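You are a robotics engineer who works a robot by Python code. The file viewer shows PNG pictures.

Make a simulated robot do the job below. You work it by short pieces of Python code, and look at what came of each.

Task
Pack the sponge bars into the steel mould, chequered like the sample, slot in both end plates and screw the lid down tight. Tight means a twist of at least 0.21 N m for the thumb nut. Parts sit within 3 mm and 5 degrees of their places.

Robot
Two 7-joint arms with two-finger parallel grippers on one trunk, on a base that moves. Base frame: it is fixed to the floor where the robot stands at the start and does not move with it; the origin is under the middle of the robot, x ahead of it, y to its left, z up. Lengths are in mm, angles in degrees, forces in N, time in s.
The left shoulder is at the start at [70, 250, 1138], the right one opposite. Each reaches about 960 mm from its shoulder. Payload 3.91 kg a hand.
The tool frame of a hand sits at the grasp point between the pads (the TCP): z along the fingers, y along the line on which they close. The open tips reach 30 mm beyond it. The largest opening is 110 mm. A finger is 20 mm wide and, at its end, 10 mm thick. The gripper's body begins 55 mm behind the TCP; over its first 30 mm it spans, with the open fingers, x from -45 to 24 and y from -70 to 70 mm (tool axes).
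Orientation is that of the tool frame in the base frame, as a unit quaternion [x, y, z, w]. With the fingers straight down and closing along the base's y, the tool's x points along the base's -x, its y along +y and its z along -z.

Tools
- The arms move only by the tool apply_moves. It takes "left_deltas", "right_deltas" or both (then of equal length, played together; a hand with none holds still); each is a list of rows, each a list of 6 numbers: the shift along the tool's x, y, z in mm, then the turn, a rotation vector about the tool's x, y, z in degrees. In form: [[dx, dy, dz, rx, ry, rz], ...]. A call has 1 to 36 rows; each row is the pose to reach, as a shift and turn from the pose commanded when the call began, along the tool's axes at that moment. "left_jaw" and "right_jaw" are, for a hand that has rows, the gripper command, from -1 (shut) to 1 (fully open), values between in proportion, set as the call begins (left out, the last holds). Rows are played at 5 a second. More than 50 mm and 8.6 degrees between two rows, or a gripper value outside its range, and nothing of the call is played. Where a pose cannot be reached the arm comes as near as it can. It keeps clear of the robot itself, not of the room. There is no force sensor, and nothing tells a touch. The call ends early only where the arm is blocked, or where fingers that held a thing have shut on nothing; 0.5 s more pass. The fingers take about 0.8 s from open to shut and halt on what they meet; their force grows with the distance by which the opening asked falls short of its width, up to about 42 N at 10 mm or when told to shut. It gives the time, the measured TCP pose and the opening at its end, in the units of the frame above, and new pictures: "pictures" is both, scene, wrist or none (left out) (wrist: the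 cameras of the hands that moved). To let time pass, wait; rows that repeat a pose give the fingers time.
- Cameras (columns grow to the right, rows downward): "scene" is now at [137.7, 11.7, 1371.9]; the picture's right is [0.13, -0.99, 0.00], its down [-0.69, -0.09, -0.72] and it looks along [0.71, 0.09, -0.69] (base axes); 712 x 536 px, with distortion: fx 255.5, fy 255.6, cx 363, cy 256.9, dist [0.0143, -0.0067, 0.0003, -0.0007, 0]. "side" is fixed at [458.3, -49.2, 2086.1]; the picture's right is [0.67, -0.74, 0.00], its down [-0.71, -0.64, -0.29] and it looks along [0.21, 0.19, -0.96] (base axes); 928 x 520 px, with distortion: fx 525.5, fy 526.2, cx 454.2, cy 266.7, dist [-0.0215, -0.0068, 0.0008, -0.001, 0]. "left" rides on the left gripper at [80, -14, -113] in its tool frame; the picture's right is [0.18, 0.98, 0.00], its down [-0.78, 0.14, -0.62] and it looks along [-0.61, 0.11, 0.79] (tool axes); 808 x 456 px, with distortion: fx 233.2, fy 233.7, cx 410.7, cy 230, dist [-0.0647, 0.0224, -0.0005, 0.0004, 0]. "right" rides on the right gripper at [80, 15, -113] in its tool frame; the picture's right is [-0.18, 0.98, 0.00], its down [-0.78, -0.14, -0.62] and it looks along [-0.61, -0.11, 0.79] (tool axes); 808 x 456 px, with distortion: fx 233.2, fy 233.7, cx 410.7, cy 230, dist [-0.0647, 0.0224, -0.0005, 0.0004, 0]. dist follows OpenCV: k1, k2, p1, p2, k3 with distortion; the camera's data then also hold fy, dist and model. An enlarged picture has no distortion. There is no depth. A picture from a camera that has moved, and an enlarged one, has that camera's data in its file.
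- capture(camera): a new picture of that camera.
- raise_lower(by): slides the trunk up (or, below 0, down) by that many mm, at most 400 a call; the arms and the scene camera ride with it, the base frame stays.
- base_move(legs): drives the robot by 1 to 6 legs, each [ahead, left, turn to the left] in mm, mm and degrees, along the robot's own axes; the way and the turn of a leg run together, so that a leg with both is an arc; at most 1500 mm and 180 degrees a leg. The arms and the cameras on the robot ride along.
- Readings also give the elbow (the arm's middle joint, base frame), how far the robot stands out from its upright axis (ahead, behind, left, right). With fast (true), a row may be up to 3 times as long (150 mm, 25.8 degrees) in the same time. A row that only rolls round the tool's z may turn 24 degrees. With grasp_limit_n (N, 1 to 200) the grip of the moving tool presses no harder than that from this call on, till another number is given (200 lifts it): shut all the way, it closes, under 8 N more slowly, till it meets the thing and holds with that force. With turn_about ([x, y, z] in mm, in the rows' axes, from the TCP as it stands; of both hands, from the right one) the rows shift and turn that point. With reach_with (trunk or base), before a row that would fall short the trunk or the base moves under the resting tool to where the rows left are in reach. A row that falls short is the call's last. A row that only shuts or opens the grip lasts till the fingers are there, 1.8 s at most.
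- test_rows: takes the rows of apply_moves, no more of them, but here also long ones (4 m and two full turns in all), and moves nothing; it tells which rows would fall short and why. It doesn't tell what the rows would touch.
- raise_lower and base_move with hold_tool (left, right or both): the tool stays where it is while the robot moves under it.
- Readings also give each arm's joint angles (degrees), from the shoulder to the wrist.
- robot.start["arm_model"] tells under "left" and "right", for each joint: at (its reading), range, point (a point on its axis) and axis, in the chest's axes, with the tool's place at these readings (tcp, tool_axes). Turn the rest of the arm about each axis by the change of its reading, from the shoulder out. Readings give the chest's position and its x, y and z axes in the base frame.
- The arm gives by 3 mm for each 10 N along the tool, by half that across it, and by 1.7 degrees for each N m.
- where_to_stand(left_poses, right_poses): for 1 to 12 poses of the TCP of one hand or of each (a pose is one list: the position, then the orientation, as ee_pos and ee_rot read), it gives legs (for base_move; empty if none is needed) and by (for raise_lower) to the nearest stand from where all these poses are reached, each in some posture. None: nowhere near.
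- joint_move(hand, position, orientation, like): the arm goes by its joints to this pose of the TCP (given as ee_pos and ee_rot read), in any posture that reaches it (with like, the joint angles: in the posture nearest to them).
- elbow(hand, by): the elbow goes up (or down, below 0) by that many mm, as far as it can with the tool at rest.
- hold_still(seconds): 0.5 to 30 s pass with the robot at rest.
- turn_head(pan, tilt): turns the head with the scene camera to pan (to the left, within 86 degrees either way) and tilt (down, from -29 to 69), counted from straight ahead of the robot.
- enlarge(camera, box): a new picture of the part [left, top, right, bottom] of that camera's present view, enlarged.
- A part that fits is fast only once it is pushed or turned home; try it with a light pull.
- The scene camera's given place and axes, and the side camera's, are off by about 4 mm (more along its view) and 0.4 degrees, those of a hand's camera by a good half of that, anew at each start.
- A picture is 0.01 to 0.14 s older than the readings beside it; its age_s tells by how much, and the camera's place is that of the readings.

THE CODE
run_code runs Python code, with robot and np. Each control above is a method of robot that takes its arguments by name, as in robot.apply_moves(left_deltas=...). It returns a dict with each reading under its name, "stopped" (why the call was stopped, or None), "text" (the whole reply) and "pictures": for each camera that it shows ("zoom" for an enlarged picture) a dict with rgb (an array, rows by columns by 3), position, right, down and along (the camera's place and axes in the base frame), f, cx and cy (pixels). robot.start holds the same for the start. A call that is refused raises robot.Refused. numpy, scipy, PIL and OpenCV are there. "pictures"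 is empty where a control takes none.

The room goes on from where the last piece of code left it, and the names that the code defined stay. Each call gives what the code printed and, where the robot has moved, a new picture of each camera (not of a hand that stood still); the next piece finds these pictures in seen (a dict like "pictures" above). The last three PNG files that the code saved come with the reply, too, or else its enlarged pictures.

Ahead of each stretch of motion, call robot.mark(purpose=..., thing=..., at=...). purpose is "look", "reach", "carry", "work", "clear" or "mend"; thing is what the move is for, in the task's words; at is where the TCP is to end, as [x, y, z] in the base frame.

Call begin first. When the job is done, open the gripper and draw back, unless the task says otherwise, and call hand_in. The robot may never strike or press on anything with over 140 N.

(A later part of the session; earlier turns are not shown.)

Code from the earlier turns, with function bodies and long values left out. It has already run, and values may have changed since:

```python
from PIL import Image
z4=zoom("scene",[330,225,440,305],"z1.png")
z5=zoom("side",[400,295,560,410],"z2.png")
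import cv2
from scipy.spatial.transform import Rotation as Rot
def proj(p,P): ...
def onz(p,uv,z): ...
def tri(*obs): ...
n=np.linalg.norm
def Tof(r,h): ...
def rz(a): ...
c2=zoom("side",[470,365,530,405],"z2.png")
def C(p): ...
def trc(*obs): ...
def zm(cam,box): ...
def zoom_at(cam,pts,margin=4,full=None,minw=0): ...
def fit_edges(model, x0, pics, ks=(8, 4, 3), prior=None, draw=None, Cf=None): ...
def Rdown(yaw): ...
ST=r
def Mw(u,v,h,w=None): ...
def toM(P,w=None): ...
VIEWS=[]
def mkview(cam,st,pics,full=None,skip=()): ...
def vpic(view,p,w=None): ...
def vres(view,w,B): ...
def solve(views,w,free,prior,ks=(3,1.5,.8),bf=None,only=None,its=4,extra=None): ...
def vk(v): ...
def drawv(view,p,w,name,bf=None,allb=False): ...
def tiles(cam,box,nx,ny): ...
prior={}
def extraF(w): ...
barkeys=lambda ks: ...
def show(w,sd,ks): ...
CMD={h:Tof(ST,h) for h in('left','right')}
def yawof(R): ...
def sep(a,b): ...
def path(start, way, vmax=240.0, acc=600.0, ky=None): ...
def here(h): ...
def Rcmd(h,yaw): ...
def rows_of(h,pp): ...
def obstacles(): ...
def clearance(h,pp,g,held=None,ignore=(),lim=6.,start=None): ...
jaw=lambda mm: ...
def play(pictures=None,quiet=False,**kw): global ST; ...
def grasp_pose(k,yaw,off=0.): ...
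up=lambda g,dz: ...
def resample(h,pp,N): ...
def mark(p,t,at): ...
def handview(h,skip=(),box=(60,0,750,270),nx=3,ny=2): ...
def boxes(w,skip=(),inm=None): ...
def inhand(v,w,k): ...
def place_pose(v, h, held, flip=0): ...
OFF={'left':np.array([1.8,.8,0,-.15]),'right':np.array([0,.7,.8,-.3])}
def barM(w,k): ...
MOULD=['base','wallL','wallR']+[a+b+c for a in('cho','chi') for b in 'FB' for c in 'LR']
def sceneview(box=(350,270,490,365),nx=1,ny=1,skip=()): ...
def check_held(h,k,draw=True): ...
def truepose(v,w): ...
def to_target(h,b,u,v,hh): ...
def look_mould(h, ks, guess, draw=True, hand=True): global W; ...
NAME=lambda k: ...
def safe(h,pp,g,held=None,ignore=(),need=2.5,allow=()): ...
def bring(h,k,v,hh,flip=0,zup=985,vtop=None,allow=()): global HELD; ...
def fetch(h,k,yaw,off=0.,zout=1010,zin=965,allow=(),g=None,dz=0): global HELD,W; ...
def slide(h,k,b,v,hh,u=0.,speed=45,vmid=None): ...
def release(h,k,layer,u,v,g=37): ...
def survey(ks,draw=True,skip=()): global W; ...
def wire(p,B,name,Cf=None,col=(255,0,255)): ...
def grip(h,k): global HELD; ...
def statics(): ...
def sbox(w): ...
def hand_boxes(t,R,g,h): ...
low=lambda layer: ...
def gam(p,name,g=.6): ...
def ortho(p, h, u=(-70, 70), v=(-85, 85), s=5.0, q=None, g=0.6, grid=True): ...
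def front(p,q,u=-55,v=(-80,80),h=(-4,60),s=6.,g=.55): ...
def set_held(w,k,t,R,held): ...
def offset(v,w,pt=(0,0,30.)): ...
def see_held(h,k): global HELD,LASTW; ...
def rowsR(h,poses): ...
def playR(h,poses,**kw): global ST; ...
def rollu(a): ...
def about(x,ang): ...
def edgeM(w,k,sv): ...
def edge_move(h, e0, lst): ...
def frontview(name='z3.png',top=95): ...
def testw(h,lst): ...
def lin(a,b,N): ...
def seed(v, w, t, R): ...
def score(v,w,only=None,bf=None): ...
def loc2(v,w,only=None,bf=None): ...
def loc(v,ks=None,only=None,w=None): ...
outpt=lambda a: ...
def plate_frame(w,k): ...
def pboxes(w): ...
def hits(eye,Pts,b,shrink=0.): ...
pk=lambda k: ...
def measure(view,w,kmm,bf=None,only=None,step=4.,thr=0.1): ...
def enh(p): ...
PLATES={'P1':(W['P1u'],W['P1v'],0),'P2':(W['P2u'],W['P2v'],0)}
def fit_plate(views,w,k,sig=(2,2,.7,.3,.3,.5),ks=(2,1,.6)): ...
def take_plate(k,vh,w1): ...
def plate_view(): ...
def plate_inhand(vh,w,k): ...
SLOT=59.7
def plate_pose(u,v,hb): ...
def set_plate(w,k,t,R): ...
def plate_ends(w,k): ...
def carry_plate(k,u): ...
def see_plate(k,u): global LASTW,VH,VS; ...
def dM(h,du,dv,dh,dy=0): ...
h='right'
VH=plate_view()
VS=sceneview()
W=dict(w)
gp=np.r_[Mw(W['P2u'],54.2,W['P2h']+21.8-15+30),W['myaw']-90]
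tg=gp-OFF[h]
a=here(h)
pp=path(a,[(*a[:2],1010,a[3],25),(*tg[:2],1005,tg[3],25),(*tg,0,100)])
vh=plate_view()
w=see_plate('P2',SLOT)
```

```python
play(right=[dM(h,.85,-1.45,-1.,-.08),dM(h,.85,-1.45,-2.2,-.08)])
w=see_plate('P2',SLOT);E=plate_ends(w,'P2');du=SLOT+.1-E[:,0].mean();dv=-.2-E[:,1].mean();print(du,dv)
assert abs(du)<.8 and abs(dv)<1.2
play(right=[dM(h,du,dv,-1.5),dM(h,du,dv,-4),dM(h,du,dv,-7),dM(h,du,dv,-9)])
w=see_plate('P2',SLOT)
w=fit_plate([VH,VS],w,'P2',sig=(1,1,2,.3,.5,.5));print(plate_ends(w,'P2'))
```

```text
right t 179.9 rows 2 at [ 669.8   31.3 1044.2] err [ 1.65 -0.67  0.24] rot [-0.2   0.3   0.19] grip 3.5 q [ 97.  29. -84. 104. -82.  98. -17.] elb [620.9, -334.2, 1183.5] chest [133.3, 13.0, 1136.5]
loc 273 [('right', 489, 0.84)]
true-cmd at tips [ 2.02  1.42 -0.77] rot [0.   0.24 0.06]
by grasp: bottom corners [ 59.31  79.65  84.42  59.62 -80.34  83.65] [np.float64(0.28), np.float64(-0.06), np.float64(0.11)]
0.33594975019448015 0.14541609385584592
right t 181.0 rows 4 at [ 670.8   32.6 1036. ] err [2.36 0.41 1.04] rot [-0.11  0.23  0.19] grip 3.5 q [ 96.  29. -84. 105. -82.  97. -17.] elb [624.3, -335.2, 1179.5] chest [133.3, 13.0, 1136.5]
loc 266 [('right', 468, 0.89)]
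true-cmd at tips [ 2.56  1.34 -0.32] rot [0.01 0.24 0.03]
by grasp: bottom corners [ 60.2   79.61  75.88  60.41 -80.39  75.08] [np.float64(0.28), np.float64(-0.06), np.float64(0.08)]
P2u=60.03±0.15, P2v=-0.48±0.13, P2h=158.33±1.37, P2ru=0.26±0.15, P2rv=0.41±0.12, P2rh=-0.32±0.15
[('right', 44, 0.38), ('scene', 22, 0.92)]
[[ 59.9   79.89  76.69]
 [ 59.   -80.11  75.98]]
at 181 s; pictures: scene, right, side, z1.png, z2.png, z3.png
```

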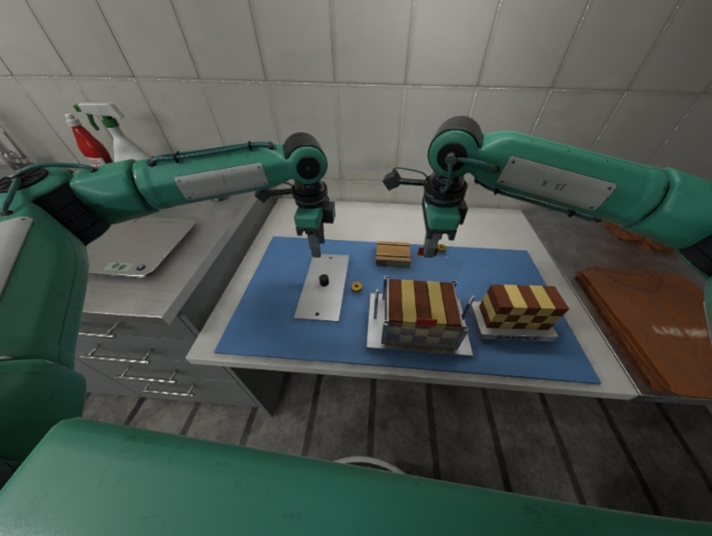

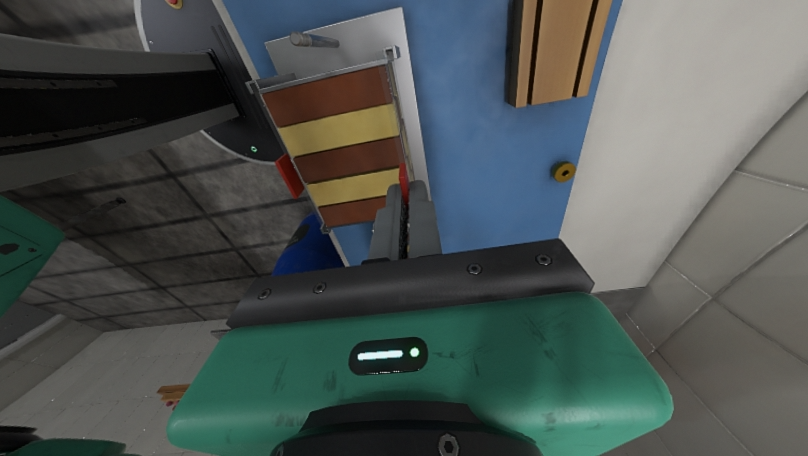

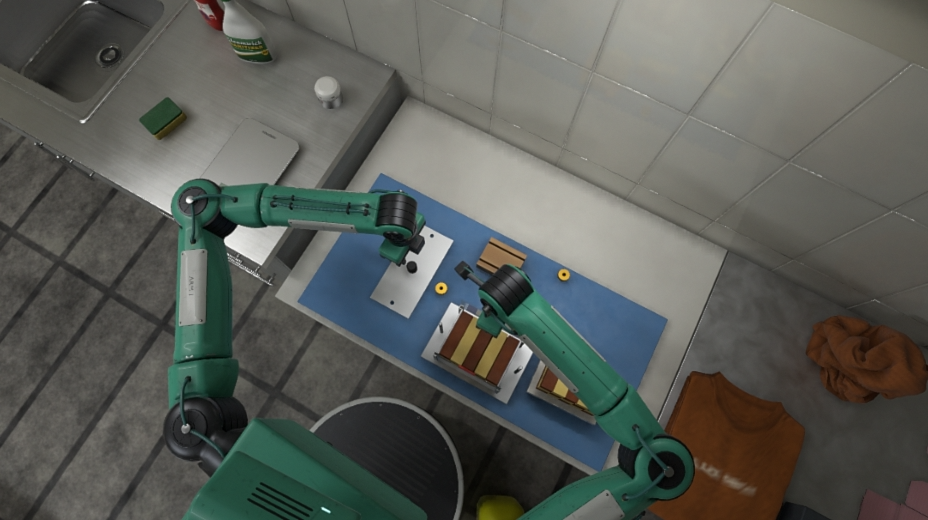

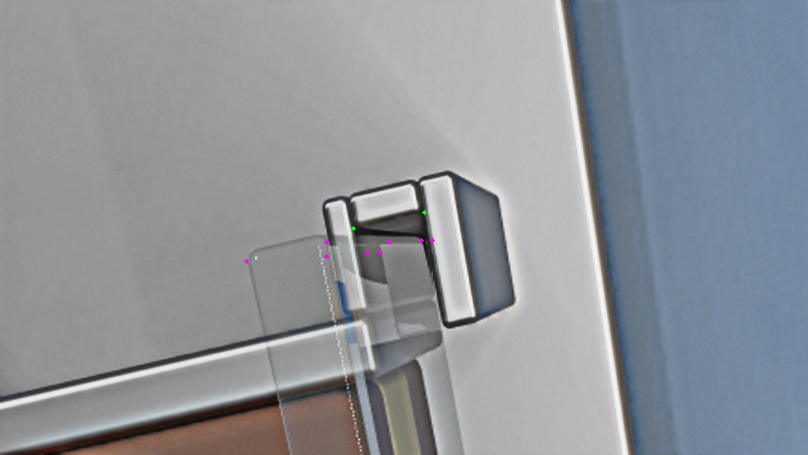

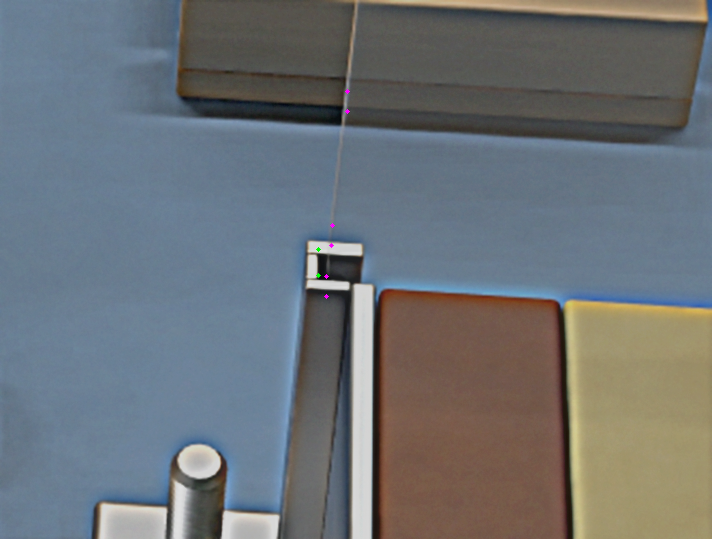

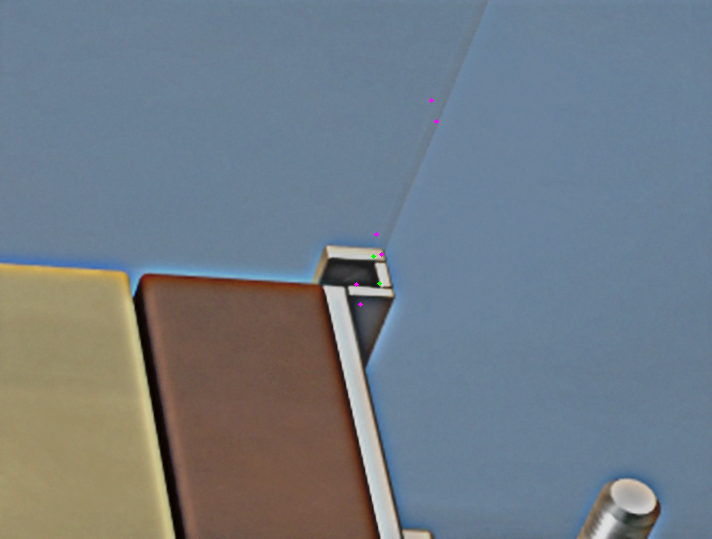

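```python
play(right=path(here(h),[(*dM(h,-.3,.3,-10),3,50),(*dM(h,-.4,.4,-70),3,80),(*dM(h,-.4,.4,-78.3),0,25)]))
VH=plate_view();w=loc(VH);offset(VH,w);w=set_plate(w,'P2',*truepose(VH,w));print(plate_ends(w,'P2'))
VS=sceneview();w,sd,info=solve([VS],w,vk(VS),prior,ks=(1.5,.8))
w=fit_plate([VH,VS],w,'P2',sig=(1,1,2,.3,.5,.5));print(plate_ends(w,'P2'))
drawv(VS,VS['pics'][0],w,'z1.png',pboxes)
# the lid from the waiting left hand
VL=handview('left',box=(250,40,560,260),nx=2,ny=2)
pk1=zm('left',[370,115,450,165]);gam(pk1,'z2.png',.5);pk2=zoom_at('scene',[[W['lx'],W['ly'],845]],minw=36);gam(pk2,'z3.png',.5)
```

```text
right t 182.6 rows 7 at [671.1  31.8 958.8] err [ 3.14 -0.68  2.14] rot [-0.41  0.03  0.12] grip 3.5 q [ 90.  29. -88. 106. -89.  92. -16.] elb [624.2, -337.7, 1136.0] chest [132.9, 13.1, 1136.7]
loc 210 [('right', 368, 0.89)]
true-cmd at tips [2.72 1.08 1.23] rot [-0.22  0.01  0.07]
[[ 60.11  79.29  -1.26]
 [ 60.43 -80.71  -1.27]]
P2u=59.82±0.11, P2v=-0.39±0.16, P2h=81.76±0.23, P2ru=0.11±0.21, P2rv=0.10±0.09, P2rh=0.03±0.14
[('right', 33, 0.47), ('scene', 25, 0.69)]
[[ 59.62  79.77  -0.08]
 [ 59.72 -80.23  -0.39]]
at 183 s; pictures: scene, right, side, z1.png, z2.png, z3.png
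```

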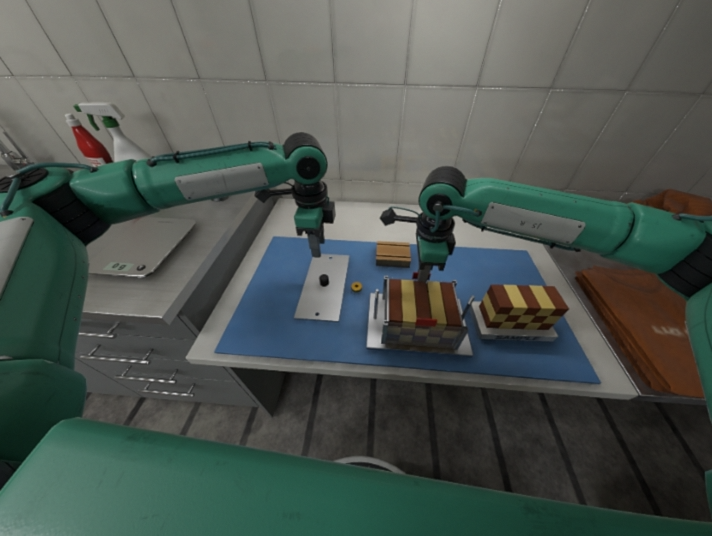

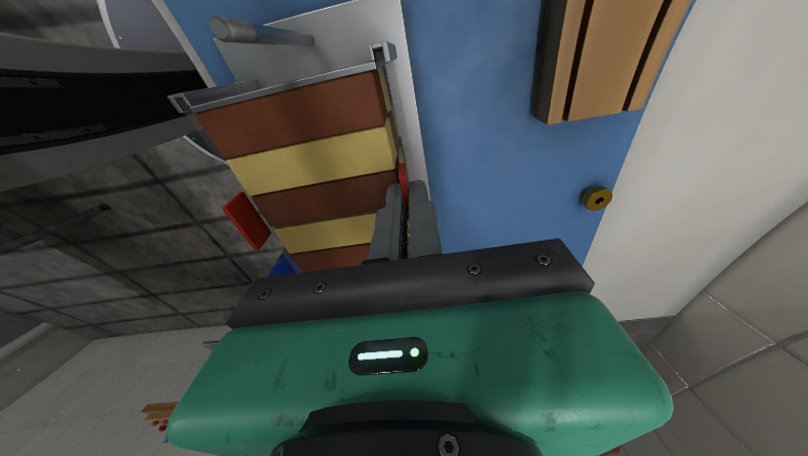

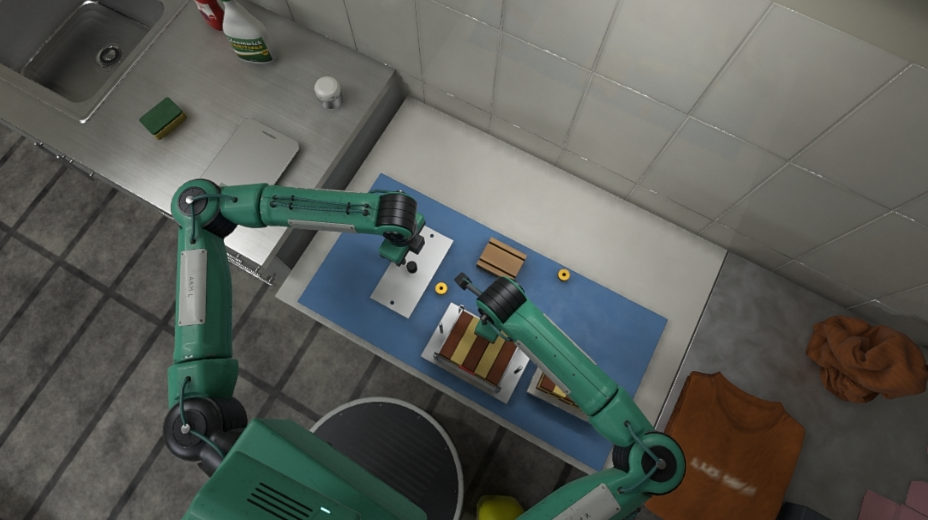

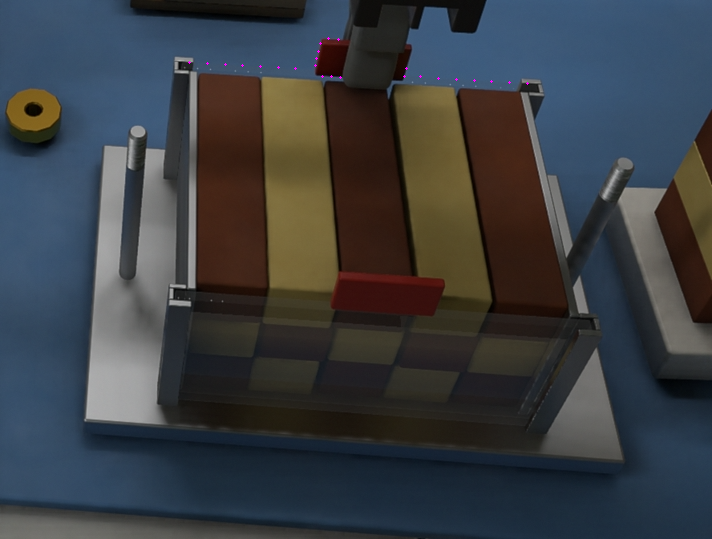

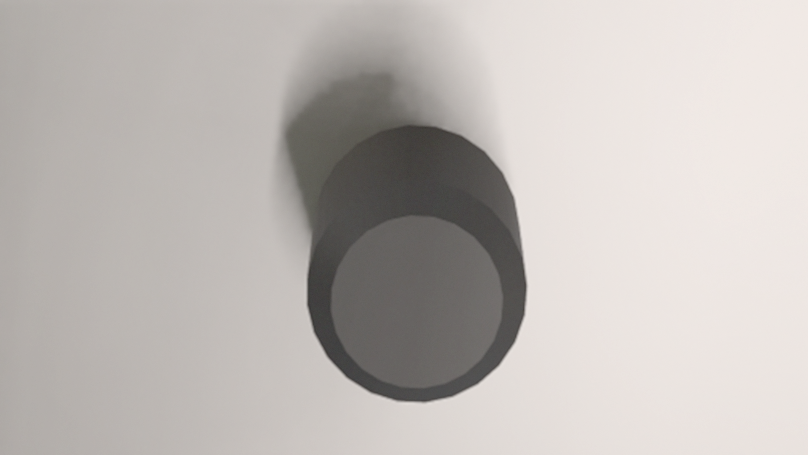

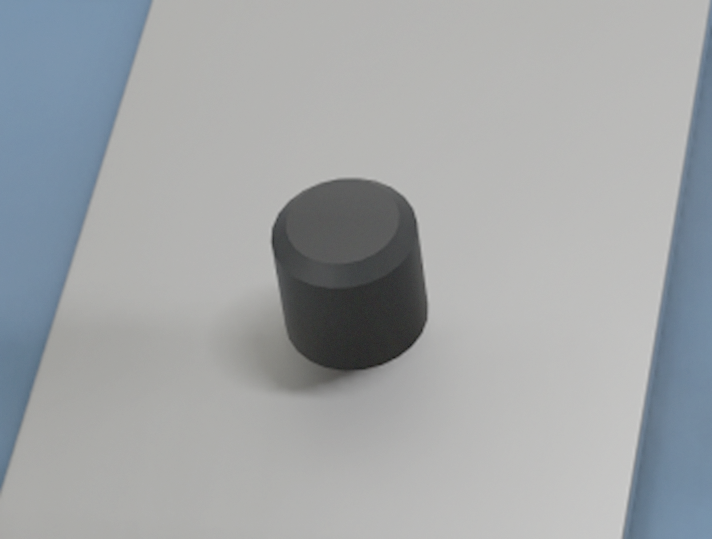

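```python
W=dict(w);PLATES['P2']=(59.7,-.3,1)
def circ(c,r,a0=0,a1=360,N=36,R=np.eye(3)):
    a=np.radians(np.linspace(a0,a1,N));return np.array(c)+np.c_[r*np.cos(a),r*np.sin(a),0*a]@R.T
wl=loc(VL,only=['lid']+MOULD);offset(VL,wl)
CL=lambda p:vpic(VL,p,wl) if p['cam']=='left' else C(p)
print('knob top',tri((CL(pk1),(417,301)),(CL(pk2),(343,221))))
print('knob dia',n(onz(CL(pk1),(307,291),854)-onz(CL(pk1),(527,291),854)))
Rl=rz(W['lyaw'])
for s in(-1,1):
    c=np.array([W['lx'],W['ly'],832.])+Rl@np.array([s*98.5,0,0])
    ps=[zoom_at(cam,[c],minw=mw) for cam,mw in(('left',110),('side',120),('scene',90))]
    x,e,m=fit_edges(lambda x,eye:(lambda x:[circ(x[:3],x[3])]),np.r_[c,5.],ps,ks=(6,3,2),Cf=CL,draw=['z1.png',None,None] if s<0 else None);print('hole',x,Rl.T@(x[:3]-c),e,m)
NUT={}
for k,c in(('N1',[667.6,190.3,843]),('N2',[894.6,-11.2,843])):
    ps=[zoom_at(cam,[c],minw=mw) for cam,mw in(('left' if k=='N1' else 'right',110),('side',100),('scene',70))]
    CN=lambda p:vpic(VH,p,W) if p['cam']=='right' else CL(p)
    x,e,m=fit_edges(lambda x,eye:(lambda x:[circ(x[:3],x[3])]),np.r_[c,4.6],ps,ks=(6,3,2),Cf=CN);print(k,x,e,m);NUT[k]=x[:3]
    gam(ps[0],'z2.png' if k=='N1' else 'z3.png');NUT[k+'p']=ps
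```

```text
loc 85 [('left', 94, 0.22)]
true-cmd at tips [ 1.51  1.86 -0.62] rot [0.02 0.04 0.42]
knob top (array([658.34, 280.09, 858.63]), [0.2, 0.2])
knob dia 25.856080999082444
hole [562.43 257.3  832.73   5.08] [0.06 0.17 0.73] 0.4699287641028107 108
hole [754.06 302.83 832.85   5.19] [0.02 0.34 0.85] 0.2924029062473179 108
N1 [667.52 190.67 843.94   4.97] 0.24999877775929402 107
N2 [895.47 -11.25 842.18   4.24] 0.2853915289530269 51
at 183 s; pictures: z1.png, z2.png, z3.png
```

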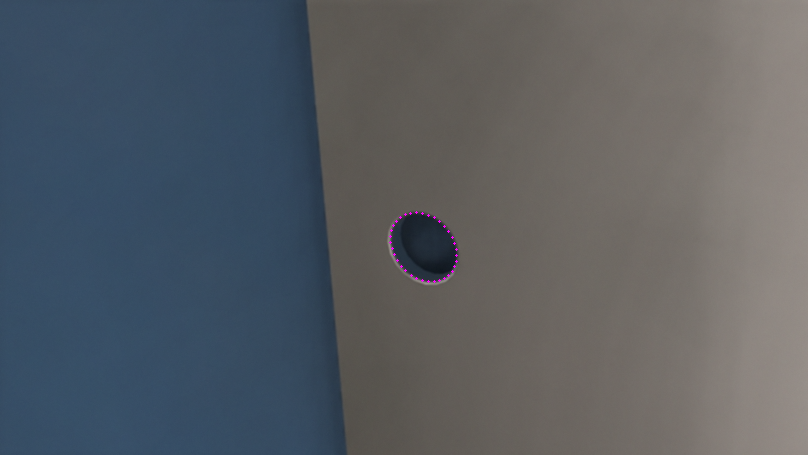

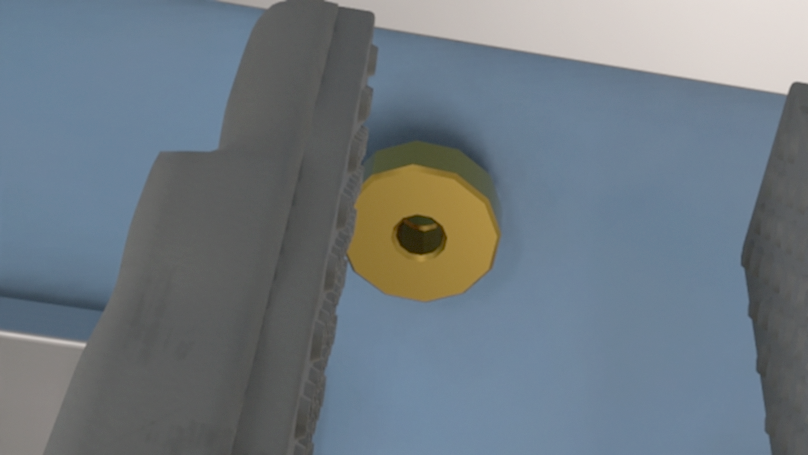

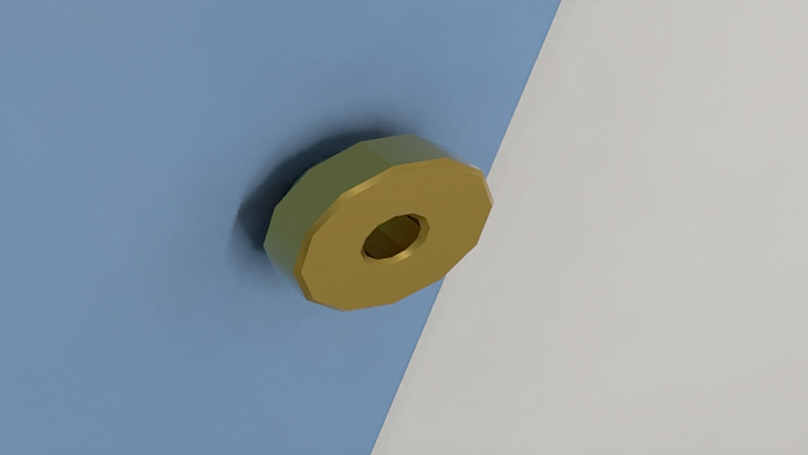

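```python
def poly(c,r,ang,R=np.eye(3)):
    a=np.radians(ang+30*np.arange(13));Pv=np.array(c)+np.c_[r*np.cos(a),r*np.sin(a),0*a]@R.T
    return [np.array([Pv[i]+(Pv[i+1]-Pv[i])*s for s in(.12,.3,.5,.7,.88)]) for i in range(12)]
for k in('N1','N2'):
    best=None
    for a0 in(0,10,20):
        x,e,m=fit_edges(lambda x,eye:(lambda x:poly([x[0],x[1],843.2],x[2],x[3])),np.r_[NUT[k][:2],14,a0],[NUT[k+'p'][1]],ks=(5,3,2),draw=['z1.png' if k=='N1' else 'z2.png'])
        print(k,x,e)
        if best is None or e<best[1]: best=(x,e)
    NUT[k+'x']=best[0]
mark("clear","end plate",dM('right',0,0,40))
play(right=[dM('right',0,0,1.5),dM('right',0,0,2.)],right_jaw=jaw(40))
flat=(NUT['N2x'][3]+15)%30;yaw2=flat+30*np.floor((35-flat)/30);print(yaw2)
gN2=np.r_[NUT['N2x'][:2],832.7+30,yaw2];a=here('right')
pR=path(a,[(*a[:2],1010,a[3],25),(*(up(gN2,110)-OFF['right']),45),(*(up(gN2,40)-OFF['right']),)]);safe('right',pR,40)
OFF['left']=np.array([1.6,1.5,-.3,.3])
gK=np.array([658.3,280.05,832.7+3+30,W['lyaw']-90]);pL=resample('left',path(here('left'),[(*(gK-OFF['left']),)]),len(pR));safe('left',pL,38)
mark("reach","lid",gK)
play(left=pL,right=pR)
VL=handview('left',box=(60,0,760,270),nx=3,ny=2);wl=loc(VL,only=['lid']+MOULD);offset(VL,wl)
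t,R=truepose(VL,wl);print('knob in tool',R.T@(np.array([658.3,280.05,845])-t))
```

```text
N1 [667.64 190.65  14.21  -5.12] 0.025248153428811586
N1 [667.66 190.65  14.14  10.73] 0.6989583374842451
N1 [667.65 190.65  14.21  24.88] 0.017552991519192755
N2 [895.27 -10.48  14.23  -0.29] 0.057038962038488385
N2 [895.25 -10.47  14.28  -0.07] 0.10384594258526914
N2 [895.26 -10.48  14.25  29.81] 0.09238207904577178
right t 183.4 rows 2 at [668.7  31.6 958.7] err [ 0.74 -0.88  0.04] rot [-0.41  0.03  0.03] grip 40.1 q [ 90.  29. -88. 106. -89.  92. -16.] elb [624.2, -337.7, 1136.0] chest [133.2, 13.0, 1136.5]
14.705428718385704
rows 16 near {('fm', 'Bc'): (6.9, 0), ('fm', 'Yb'): (6.9, 0), ('fm', 'Yc'): (7.5, 0)}
rows 16 near {('fp', 'lid'): (2.8, 15), ('fm', 'lid'): (2.8, 15)}
left t 187.1 rows 16 at [657.4 278.8 864.8] err [ 0.7   0.25 -1.2 ] rot [ 0.07  0.09 -0.1 ] grip 37.3 q [ 84.  40. -94. 104.  83. -83. -23.] elb [423.5, 566.5, 1105.1] chest [134.0, 11.3, 1138.1]
right t 187.1 rows 16 at [892.8 -11.3 902.9] err [ 0.83  0.18 -0.8 ] rot [ 0.11  0.01 -0.13] grip 40.1 q [  86.   22.  -89.   62.  -93.   88. -144.] elb [636.0, -283.7, 1114.0] chest [134.0, 11.3, 1138.1]
loc 59 [('left', 73, 0.2)]
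true-cmd at tips [ 2.46  1.24 -0.21] rot [-0.05  0.21  0.06]
knob in tool [ 0.44 -0.81 20.8 ]
at 187 s; pictures: scene, right, left, side, z1.png, z2.png
```

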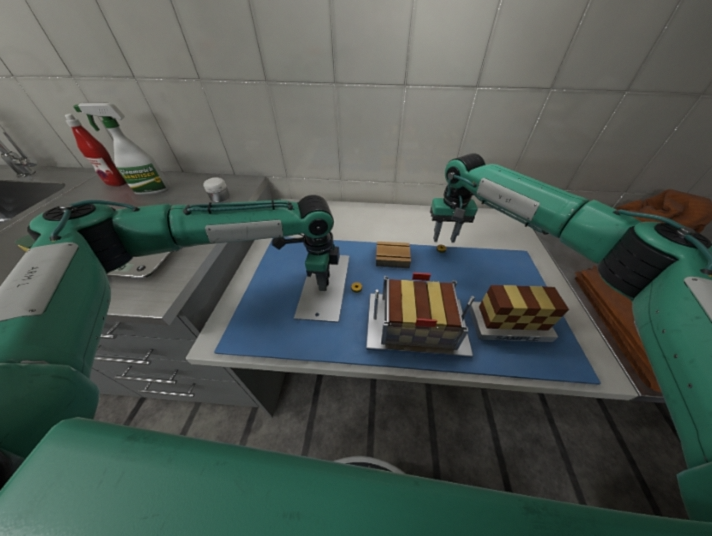

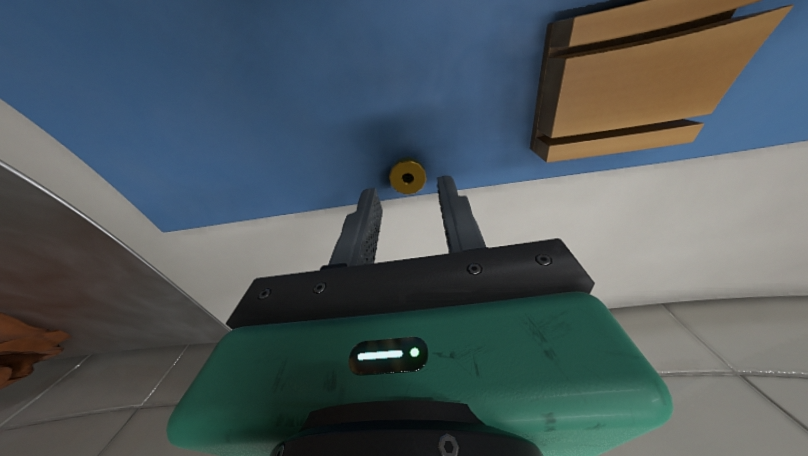

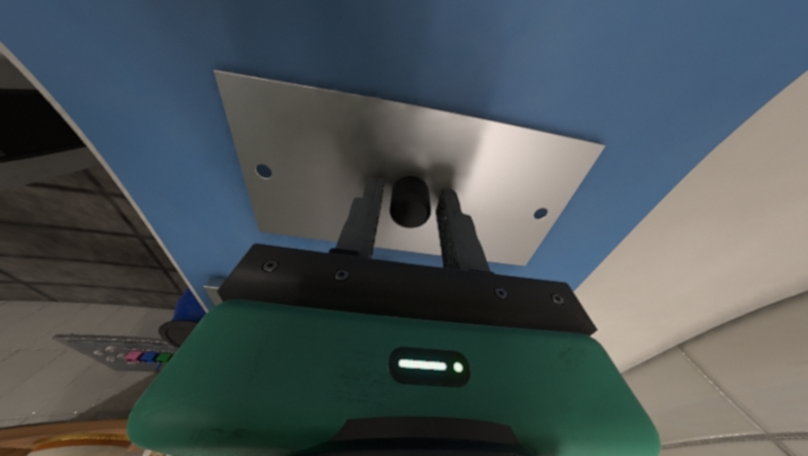

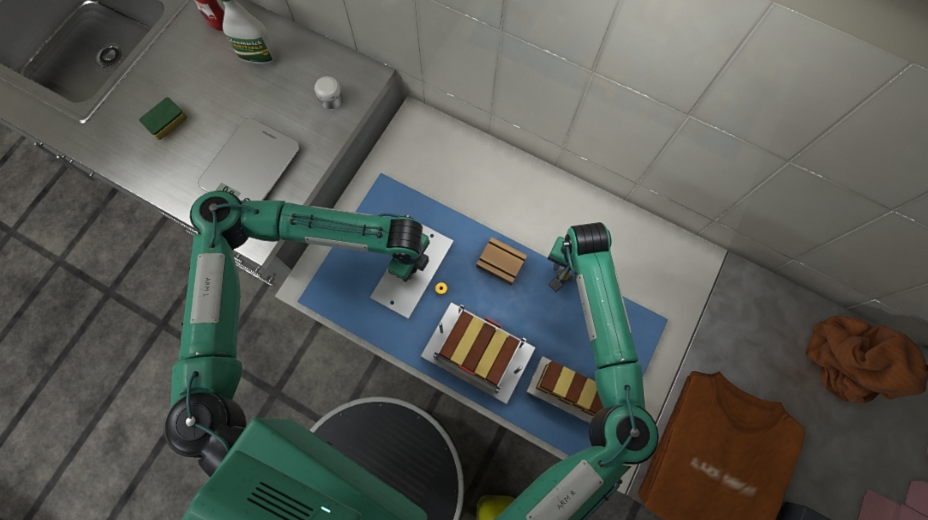

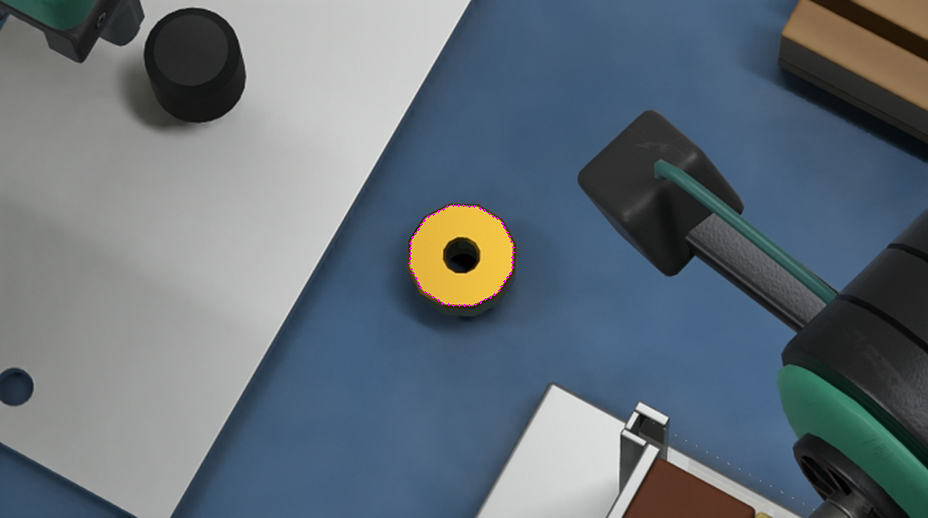

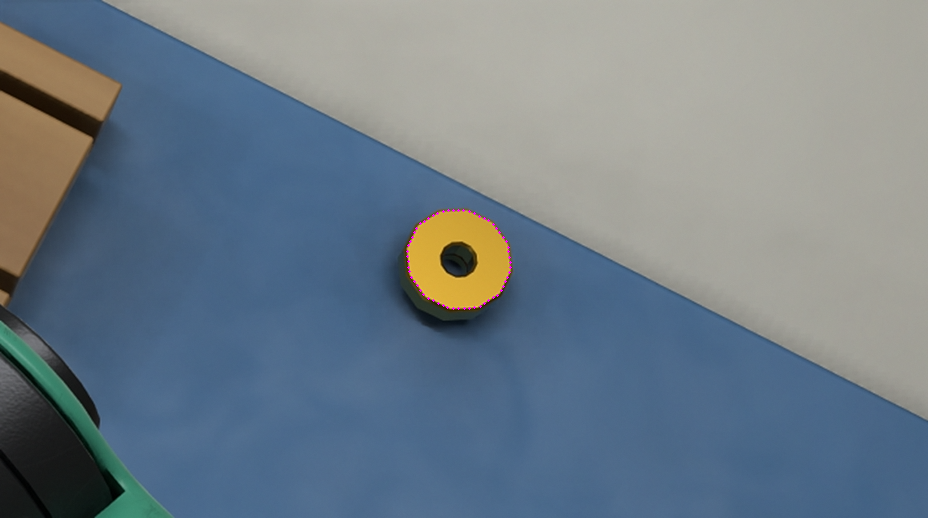

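```python
h='left'
play(left=[here(h)],left_jaw=-1,grasp_limit_n=200)
def lid_frame(w):
    return Mw(w['Lu'],w['Lv'],w['Lh'],w),rz(w['myaw'])@Rot.from_rotvec(np.radians([w['Lru'],w['Lrv'],0])).as_matrix()@rz(90+w['Lrh'])
LK=['Lu','Lv','Lh','Lru','Lrv','Lrh']
VL=handview('left',box=(60,0,760,270),nx=3,ny=2);wl=loc(VL,only=['lid']);offset(VL,wl);t,R=truepose(VL,wl)
bl_=boxes(W)['lid'];LH=(R.T@(bl_[0]-t),R.T@bl_[1],bl_[2]);print(LH[0],np.degrees(Rot.from_matrix(LH[1]@Rdown(-90)).as_rotvec()))
def lid_pose(hb):
    a=W['myaw'];Rp=Rdown(a)@LH[1];a-=np.degrees(np.arctan2(Rp[1,0],Rp[0,0]))-W['myaw']-90
    return np.r_[Mw(0,0,hb+LH[2][2])-Rdown(a)@LH[0],a]
OFF['left']=np.array([2.,1.,-.3,.15])
a=here(h);tg=lid_pose(107+14)-OFF[h];top=lid_pose(107+42)-OFF[h]
pp=path(a,[(*a[:2],top[2],a[3],80),(*top,20),(*tg,0,80)],acc=400);safe(h,pp,26,LH,ignore=['lid'])
mark("carry","lid",lid_pose(84));play(left=pp)
_b2=boxes
def boxes(w,skip=(),inm=None):
    B=_b2(w,skip,inm)
    if 'Lu' in w: c,R=lid_frame(w);B['lid']=(c,R,B['lid'][2],.3)
    return B
def set_lid(w,t,R):
    w=dict(w);w['Lu'],w['Lv'],w['Lh']=toM(t+R@LH[0]);w['Lru'],w['Lrv'],w['Lrh']=np.degrees(Rot.from_matrix(rz(w['myaw']).T@R@LH[1]@rz(-90)).as_rotvec());return w
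def holes(w):
    c,R=lid_frame(w);return toM(np.array([c+R@np.array([s*98.5,.25,-2.6]) for s in(1,-1)]))
def see_lid():
    global VL,VS,LASTW
    VL=handview('left',box=(60,0,760,270),nx=3,ny=2);w=set_lid(W,CMD['left'][0]+OFF['left'][:3]-[0,0,2],CMD['left'][1]);ref=[x for x in pboxes(W) if x not in('lid','P1','P2')]
    VS=sceneview((345,255,500,365));w,sd,info=solve([VS],w,vk(VS),prior,ks=(1.5,.8),only=ref,bf=pboxes);print(info)
    o=OFF['left'].copy();OFF['left'][2]=Tof(ST,'left')[0][2]-CMD['left'][0][2]+.3
    w=loc2(VL,w,ref,pboxes);OFF['left']=o;offset(VL,w);w=set_lid(w,*truepose(VL,w));print('by grasp',holes(w).ravel())
    VT=mkview('side',ST,[zm('side',[405,295,555,410])])
    w,sd,info=solve([VL,VS,VT],w,LK,{k:(w[k],2.) for k in LK},ks=(3,1.5,.7),only=['lid'],bf=pboxes);show(w,sd,LK);print(info,'holes',holes(w).ravel())
    drawv(VS,VS['pics'][0],w,'z1.png',pboxes);LASTW=w;ims=[]
    for cam,vw,mw in(('left',VL,90),('scene',VS,45)):
        row=[]
        for s in(1,-1):
            c,R=lid_frame(w);pz=zoom_at(cam,[c+R@np.array([s*98.5,0,0])],minw=mw);im=(255*(pz['rgb']/255.)**.6).astype(np.uint8).copy();q=vpic(vw,pz,w)
            for X,col in((circ(c+R@np.array([s*98.5,.25,2.7]),5.1,N=17,R=R),(255,0,255)),(circ(Mw(0,s*98.5,106.5),3.3,N=13),(0,255,0))):
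                for uv in proj(q,X): cv2.circle(im,(int(round(uv[0])),int(round(uv[1]))),1,col,-1)
            H_,W_=im.shape[:2];row.append(im[H_//2-200:H_//2+200,W_//2-200:W_//2+200])
        ims.append(np.hstack(row))
    Image.fromarray(np.vstack(ims)).save('z2.png');return w
w=see_lid()
```

```text
left t 187.6 rows 1 at [657.2 278.9 864.8] err [ 0.5   0.35 -1.2 ] rot [ 0.07  0.09 -0.1 ] grip 25.7 q [ 84.  41. -94. 104.  83. -83. -23.] elb [423.5, 566.5, 1105.1] chest [133.9, 11.3, 1138.1]
loc 60 [('left', 73, 0.19)]
true-cmd at tips [ 1.99  1.24 -0.15] rot [-0.05  0.23  0.05]
[ 0.11 -0.39 35.74] [-0.24  0.   -0.25]
rows 18 near {('held', 'table'): (7.3, 0)}
left t 191.6 rows 18 at [611.2  22.8 999.9] err [ 1.01  2.14 -1.17] rot [-0.01  0.11 -0.21] grip 25.2 q [ 99.  10. -91. 102.  99. -88.  94.] elb [533.0, 383.4, 1199.9] chest [135.5, 11.3, 1136.4]
[('scene', 329, 0.43)]
loc 147 [('left', 274, 1.02)]
true-cmd at tips [2.13 2.5  0.37] rot [-0.09  0.2  -0.12]
by grasp [  0.65  99.94 122.17  -0.28 -97.06 121.49]
Lu=0.31±0.09, Lv=1.46±0.11, Lh=124.49±0.09, Lru=0.14±0.08, Lrv=0.17±0.15, Lrh=-0.25±0.06
[('left', 51, 0.05), ('scene', 38, 0.85), ('side', 39, 0.85)] holes [  0.49  99.96 122.13  -0.38 -97.04 121.65]
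at 192 s; pictures: scene, left, side, z1.png, z2.png
```

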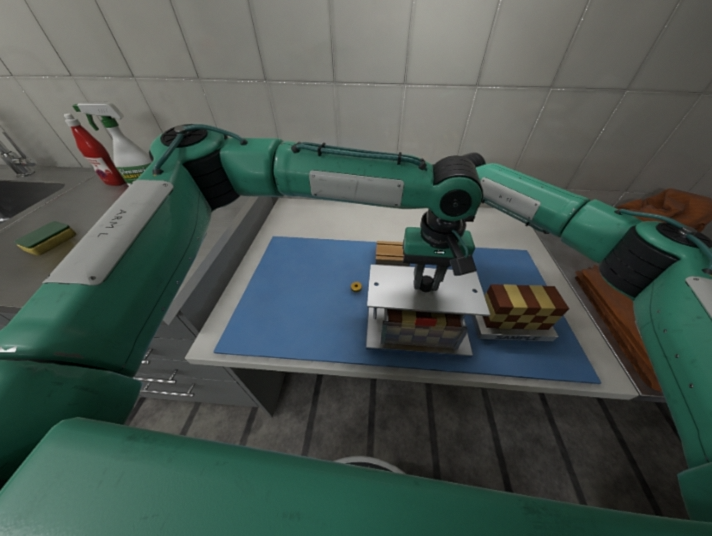

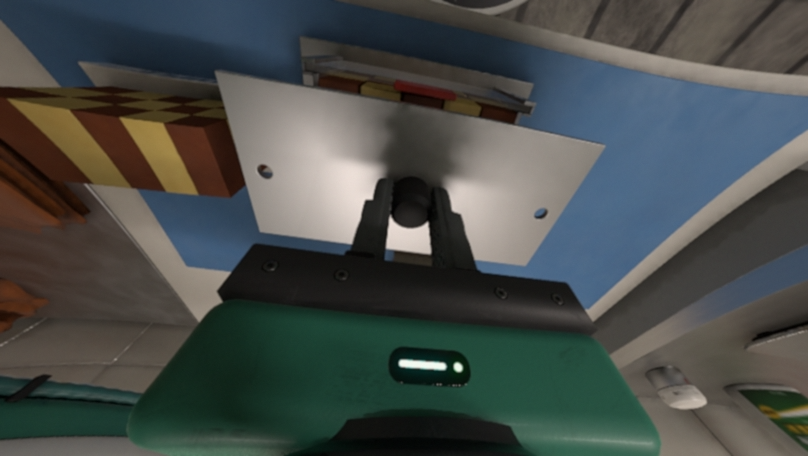

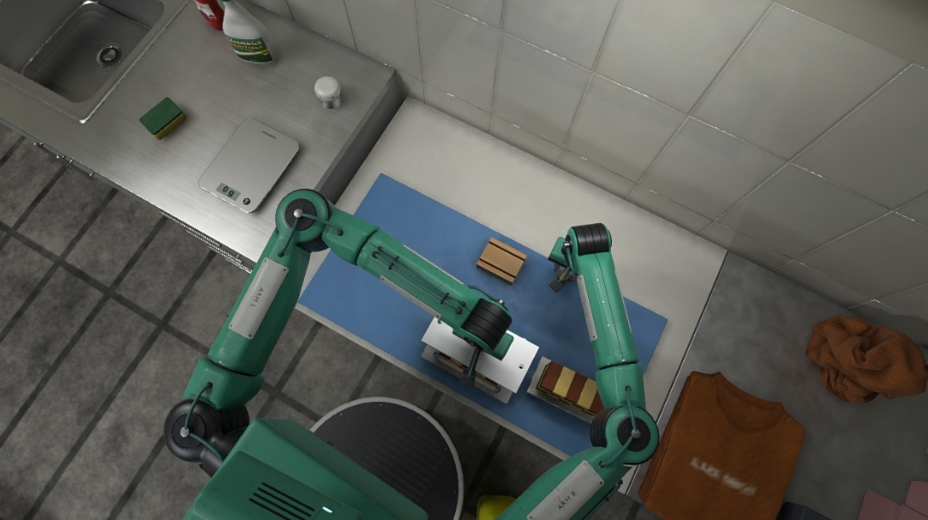

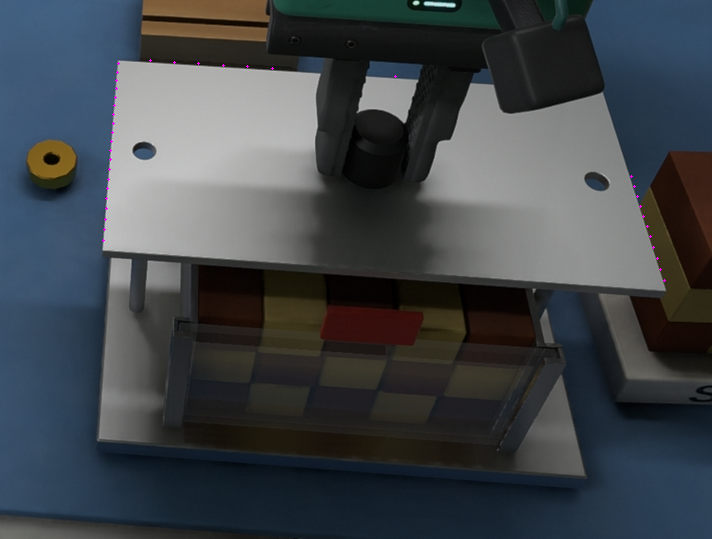

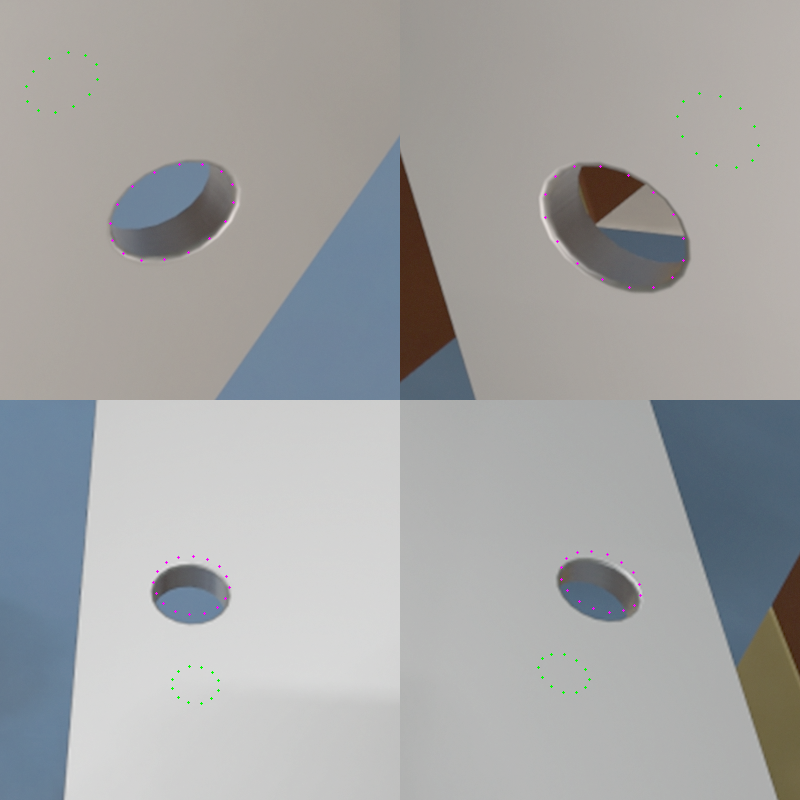

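```python
def fit_lid2(w):
    c,R=lid_frame(w);pics=[];who=[]
    for cam,s,mw in(('scene',1,60),('scene',-1,60),('side',-1,110)):
        pics.append(zoom_at(cam,[c+R@np.array([s*85,0,0])],minw=mw));who.append((cam,s))
    Cf=lambda p:vpic(VS,p,w) if p['cam']=='scene' else C(p)
    cnt=[0]
    def model(x,eye):
        cam,s=who[cnt[0]%3];cnt[0]+=1
        def f(x):
            c,R=lid_frame({**w,**dict(zip(LK,x))});z=2.6;t=np.linspace(0,1,12)[:,None]
            seg=lambda a,b:c+(np.array(a)*(1-t)+np.array(b)*t)@R.T
            E=[circ(c+R@np.array([s*98.5,0,z]),5.2,R=R),seg([s*113.3,-45,z],[s*113.3,45,z])]
            if cam=='side': E+=[seg([s*108,54.1,z],[s*60,54.1,z]),seg([s*108,-54.1,z],[s*80,-54.1,z])]
            return E
        return f
    x0=np.array([w[k] for k in LK])
    x,e,m=fit_edges(model,x0,pics,ks=(10,6,3,2),Cf=Cf,prior=lambda x:(x-x0)/np.array([3,3,3,.1,.1,.5]),draw=['z1.png','z2.png','z3.png'])
    w={**w,**dict(zip(LK,x))};c,R=lid_frame(w);print(x,e,m,'holes',toM(np.array([c+R@np.array([s*98.5,0,-2.6]) for s in(1,-1)])).ravel());return w
w2=fit_lid2(w)
# the studs as the same two cameras saw them
v_=[v for v in VIEWS if v['cam']=='scene' and v['st']['time']<30 and len(v['pics'])==1][0]
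print('studs',[toM(trc((z4,a),(z5,b))[0]) for a,b in(((95,163),(286,129)),((602,133),(648,326)))], toM(onz(C(c2),(735,32),W['zf']+107)))
```

```text
[  0.54   1.57 122.38   0.15  -1.03  -0.14] 0.2935458227130709 133 holes [  0.83 100.08 120.05   0.34 -96.92 119.51]
studs [array([  0.15,  98.64, 106.95]), array([  0.63, -98.36, 106.49])] [  0.68 -98.47 107.  ]
at 192 s; pictures: z1.png, z2.png, z3.png
```

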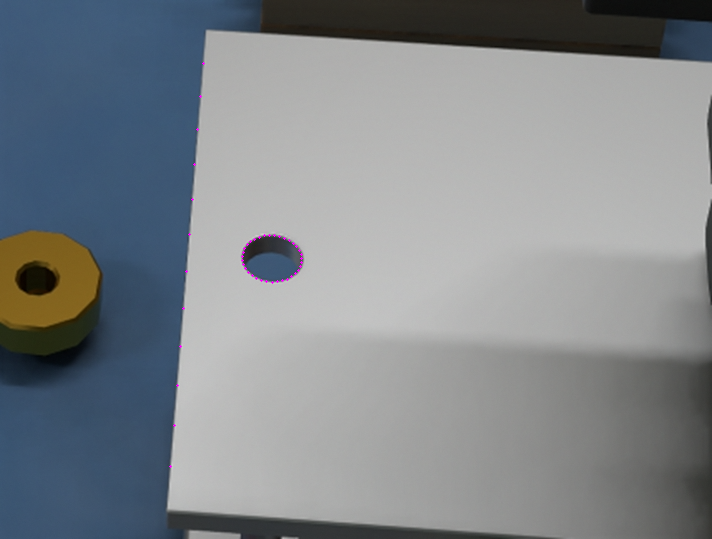

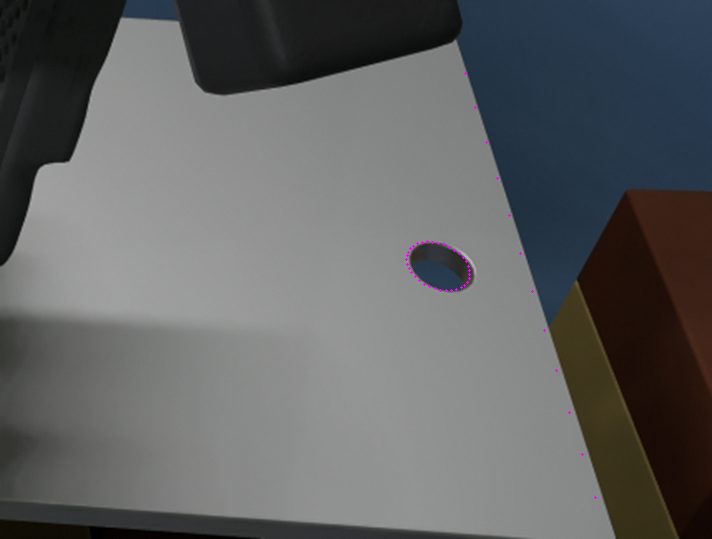

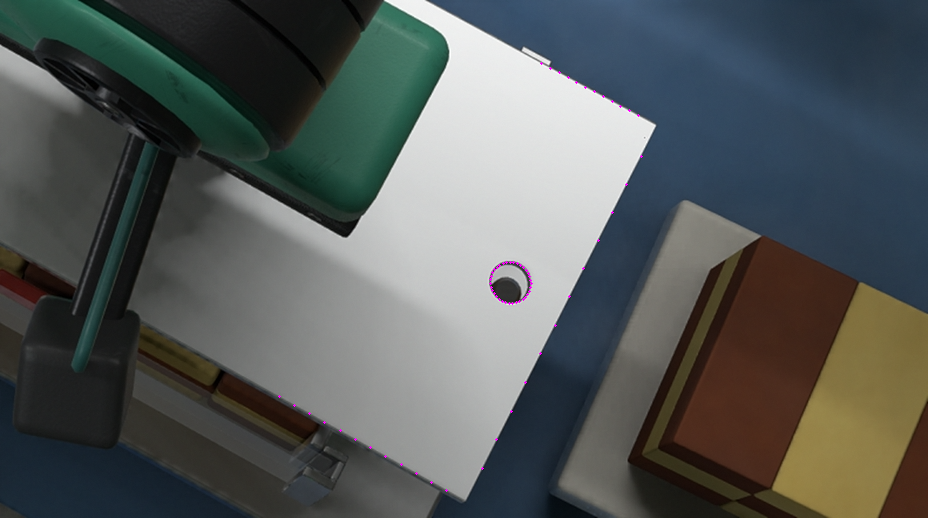

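```python
play(left=path(here(h),[(*dM(h,-.2,-1.5,-10.5,.28),0,40)]))
def relid(w,d):
    global VS
    VS=sceneview((345,255,500,365));w=dict(w)
    for k,x in zip(('Lu','Lv','Lh','Lrh'),d): w[k]+=x
    w['Lrv']=0.
    w,sd,info=solve([VS],w,vk(VS),prior,ks=(1.5,.8),only=[x for x in pboxes(W) if x not in('lid','P1','P2')],bf=pboxes);print(info)
    return fit_lid2(w)
w2=relid(w2,(-.2,-1.5,-10.5,.28))
```

```text
left t 192.4 rows 2 at [611.7  18.5 989.1] err [ 1.37 -0.66 -1.47] rot [-0.01  0.11 -0.02] grip 25.2 q [ 98.  10. -92. 102.  98. -88.  95.] elb [534.9, 382.5, 1196.0] chest [135.6, 11.4, 1136.4]
[('scene', 320, 0.38)]
[ -0.04  -0.62 112.19   0.15  -1.62   0.32] 0.33845915083067246 137 holes [ -0.53  97.88 109.83   0.59 -99.12 109.34]
at 192 s; pictures: scene, left, side, z1.png, z2.png, z3.png
```

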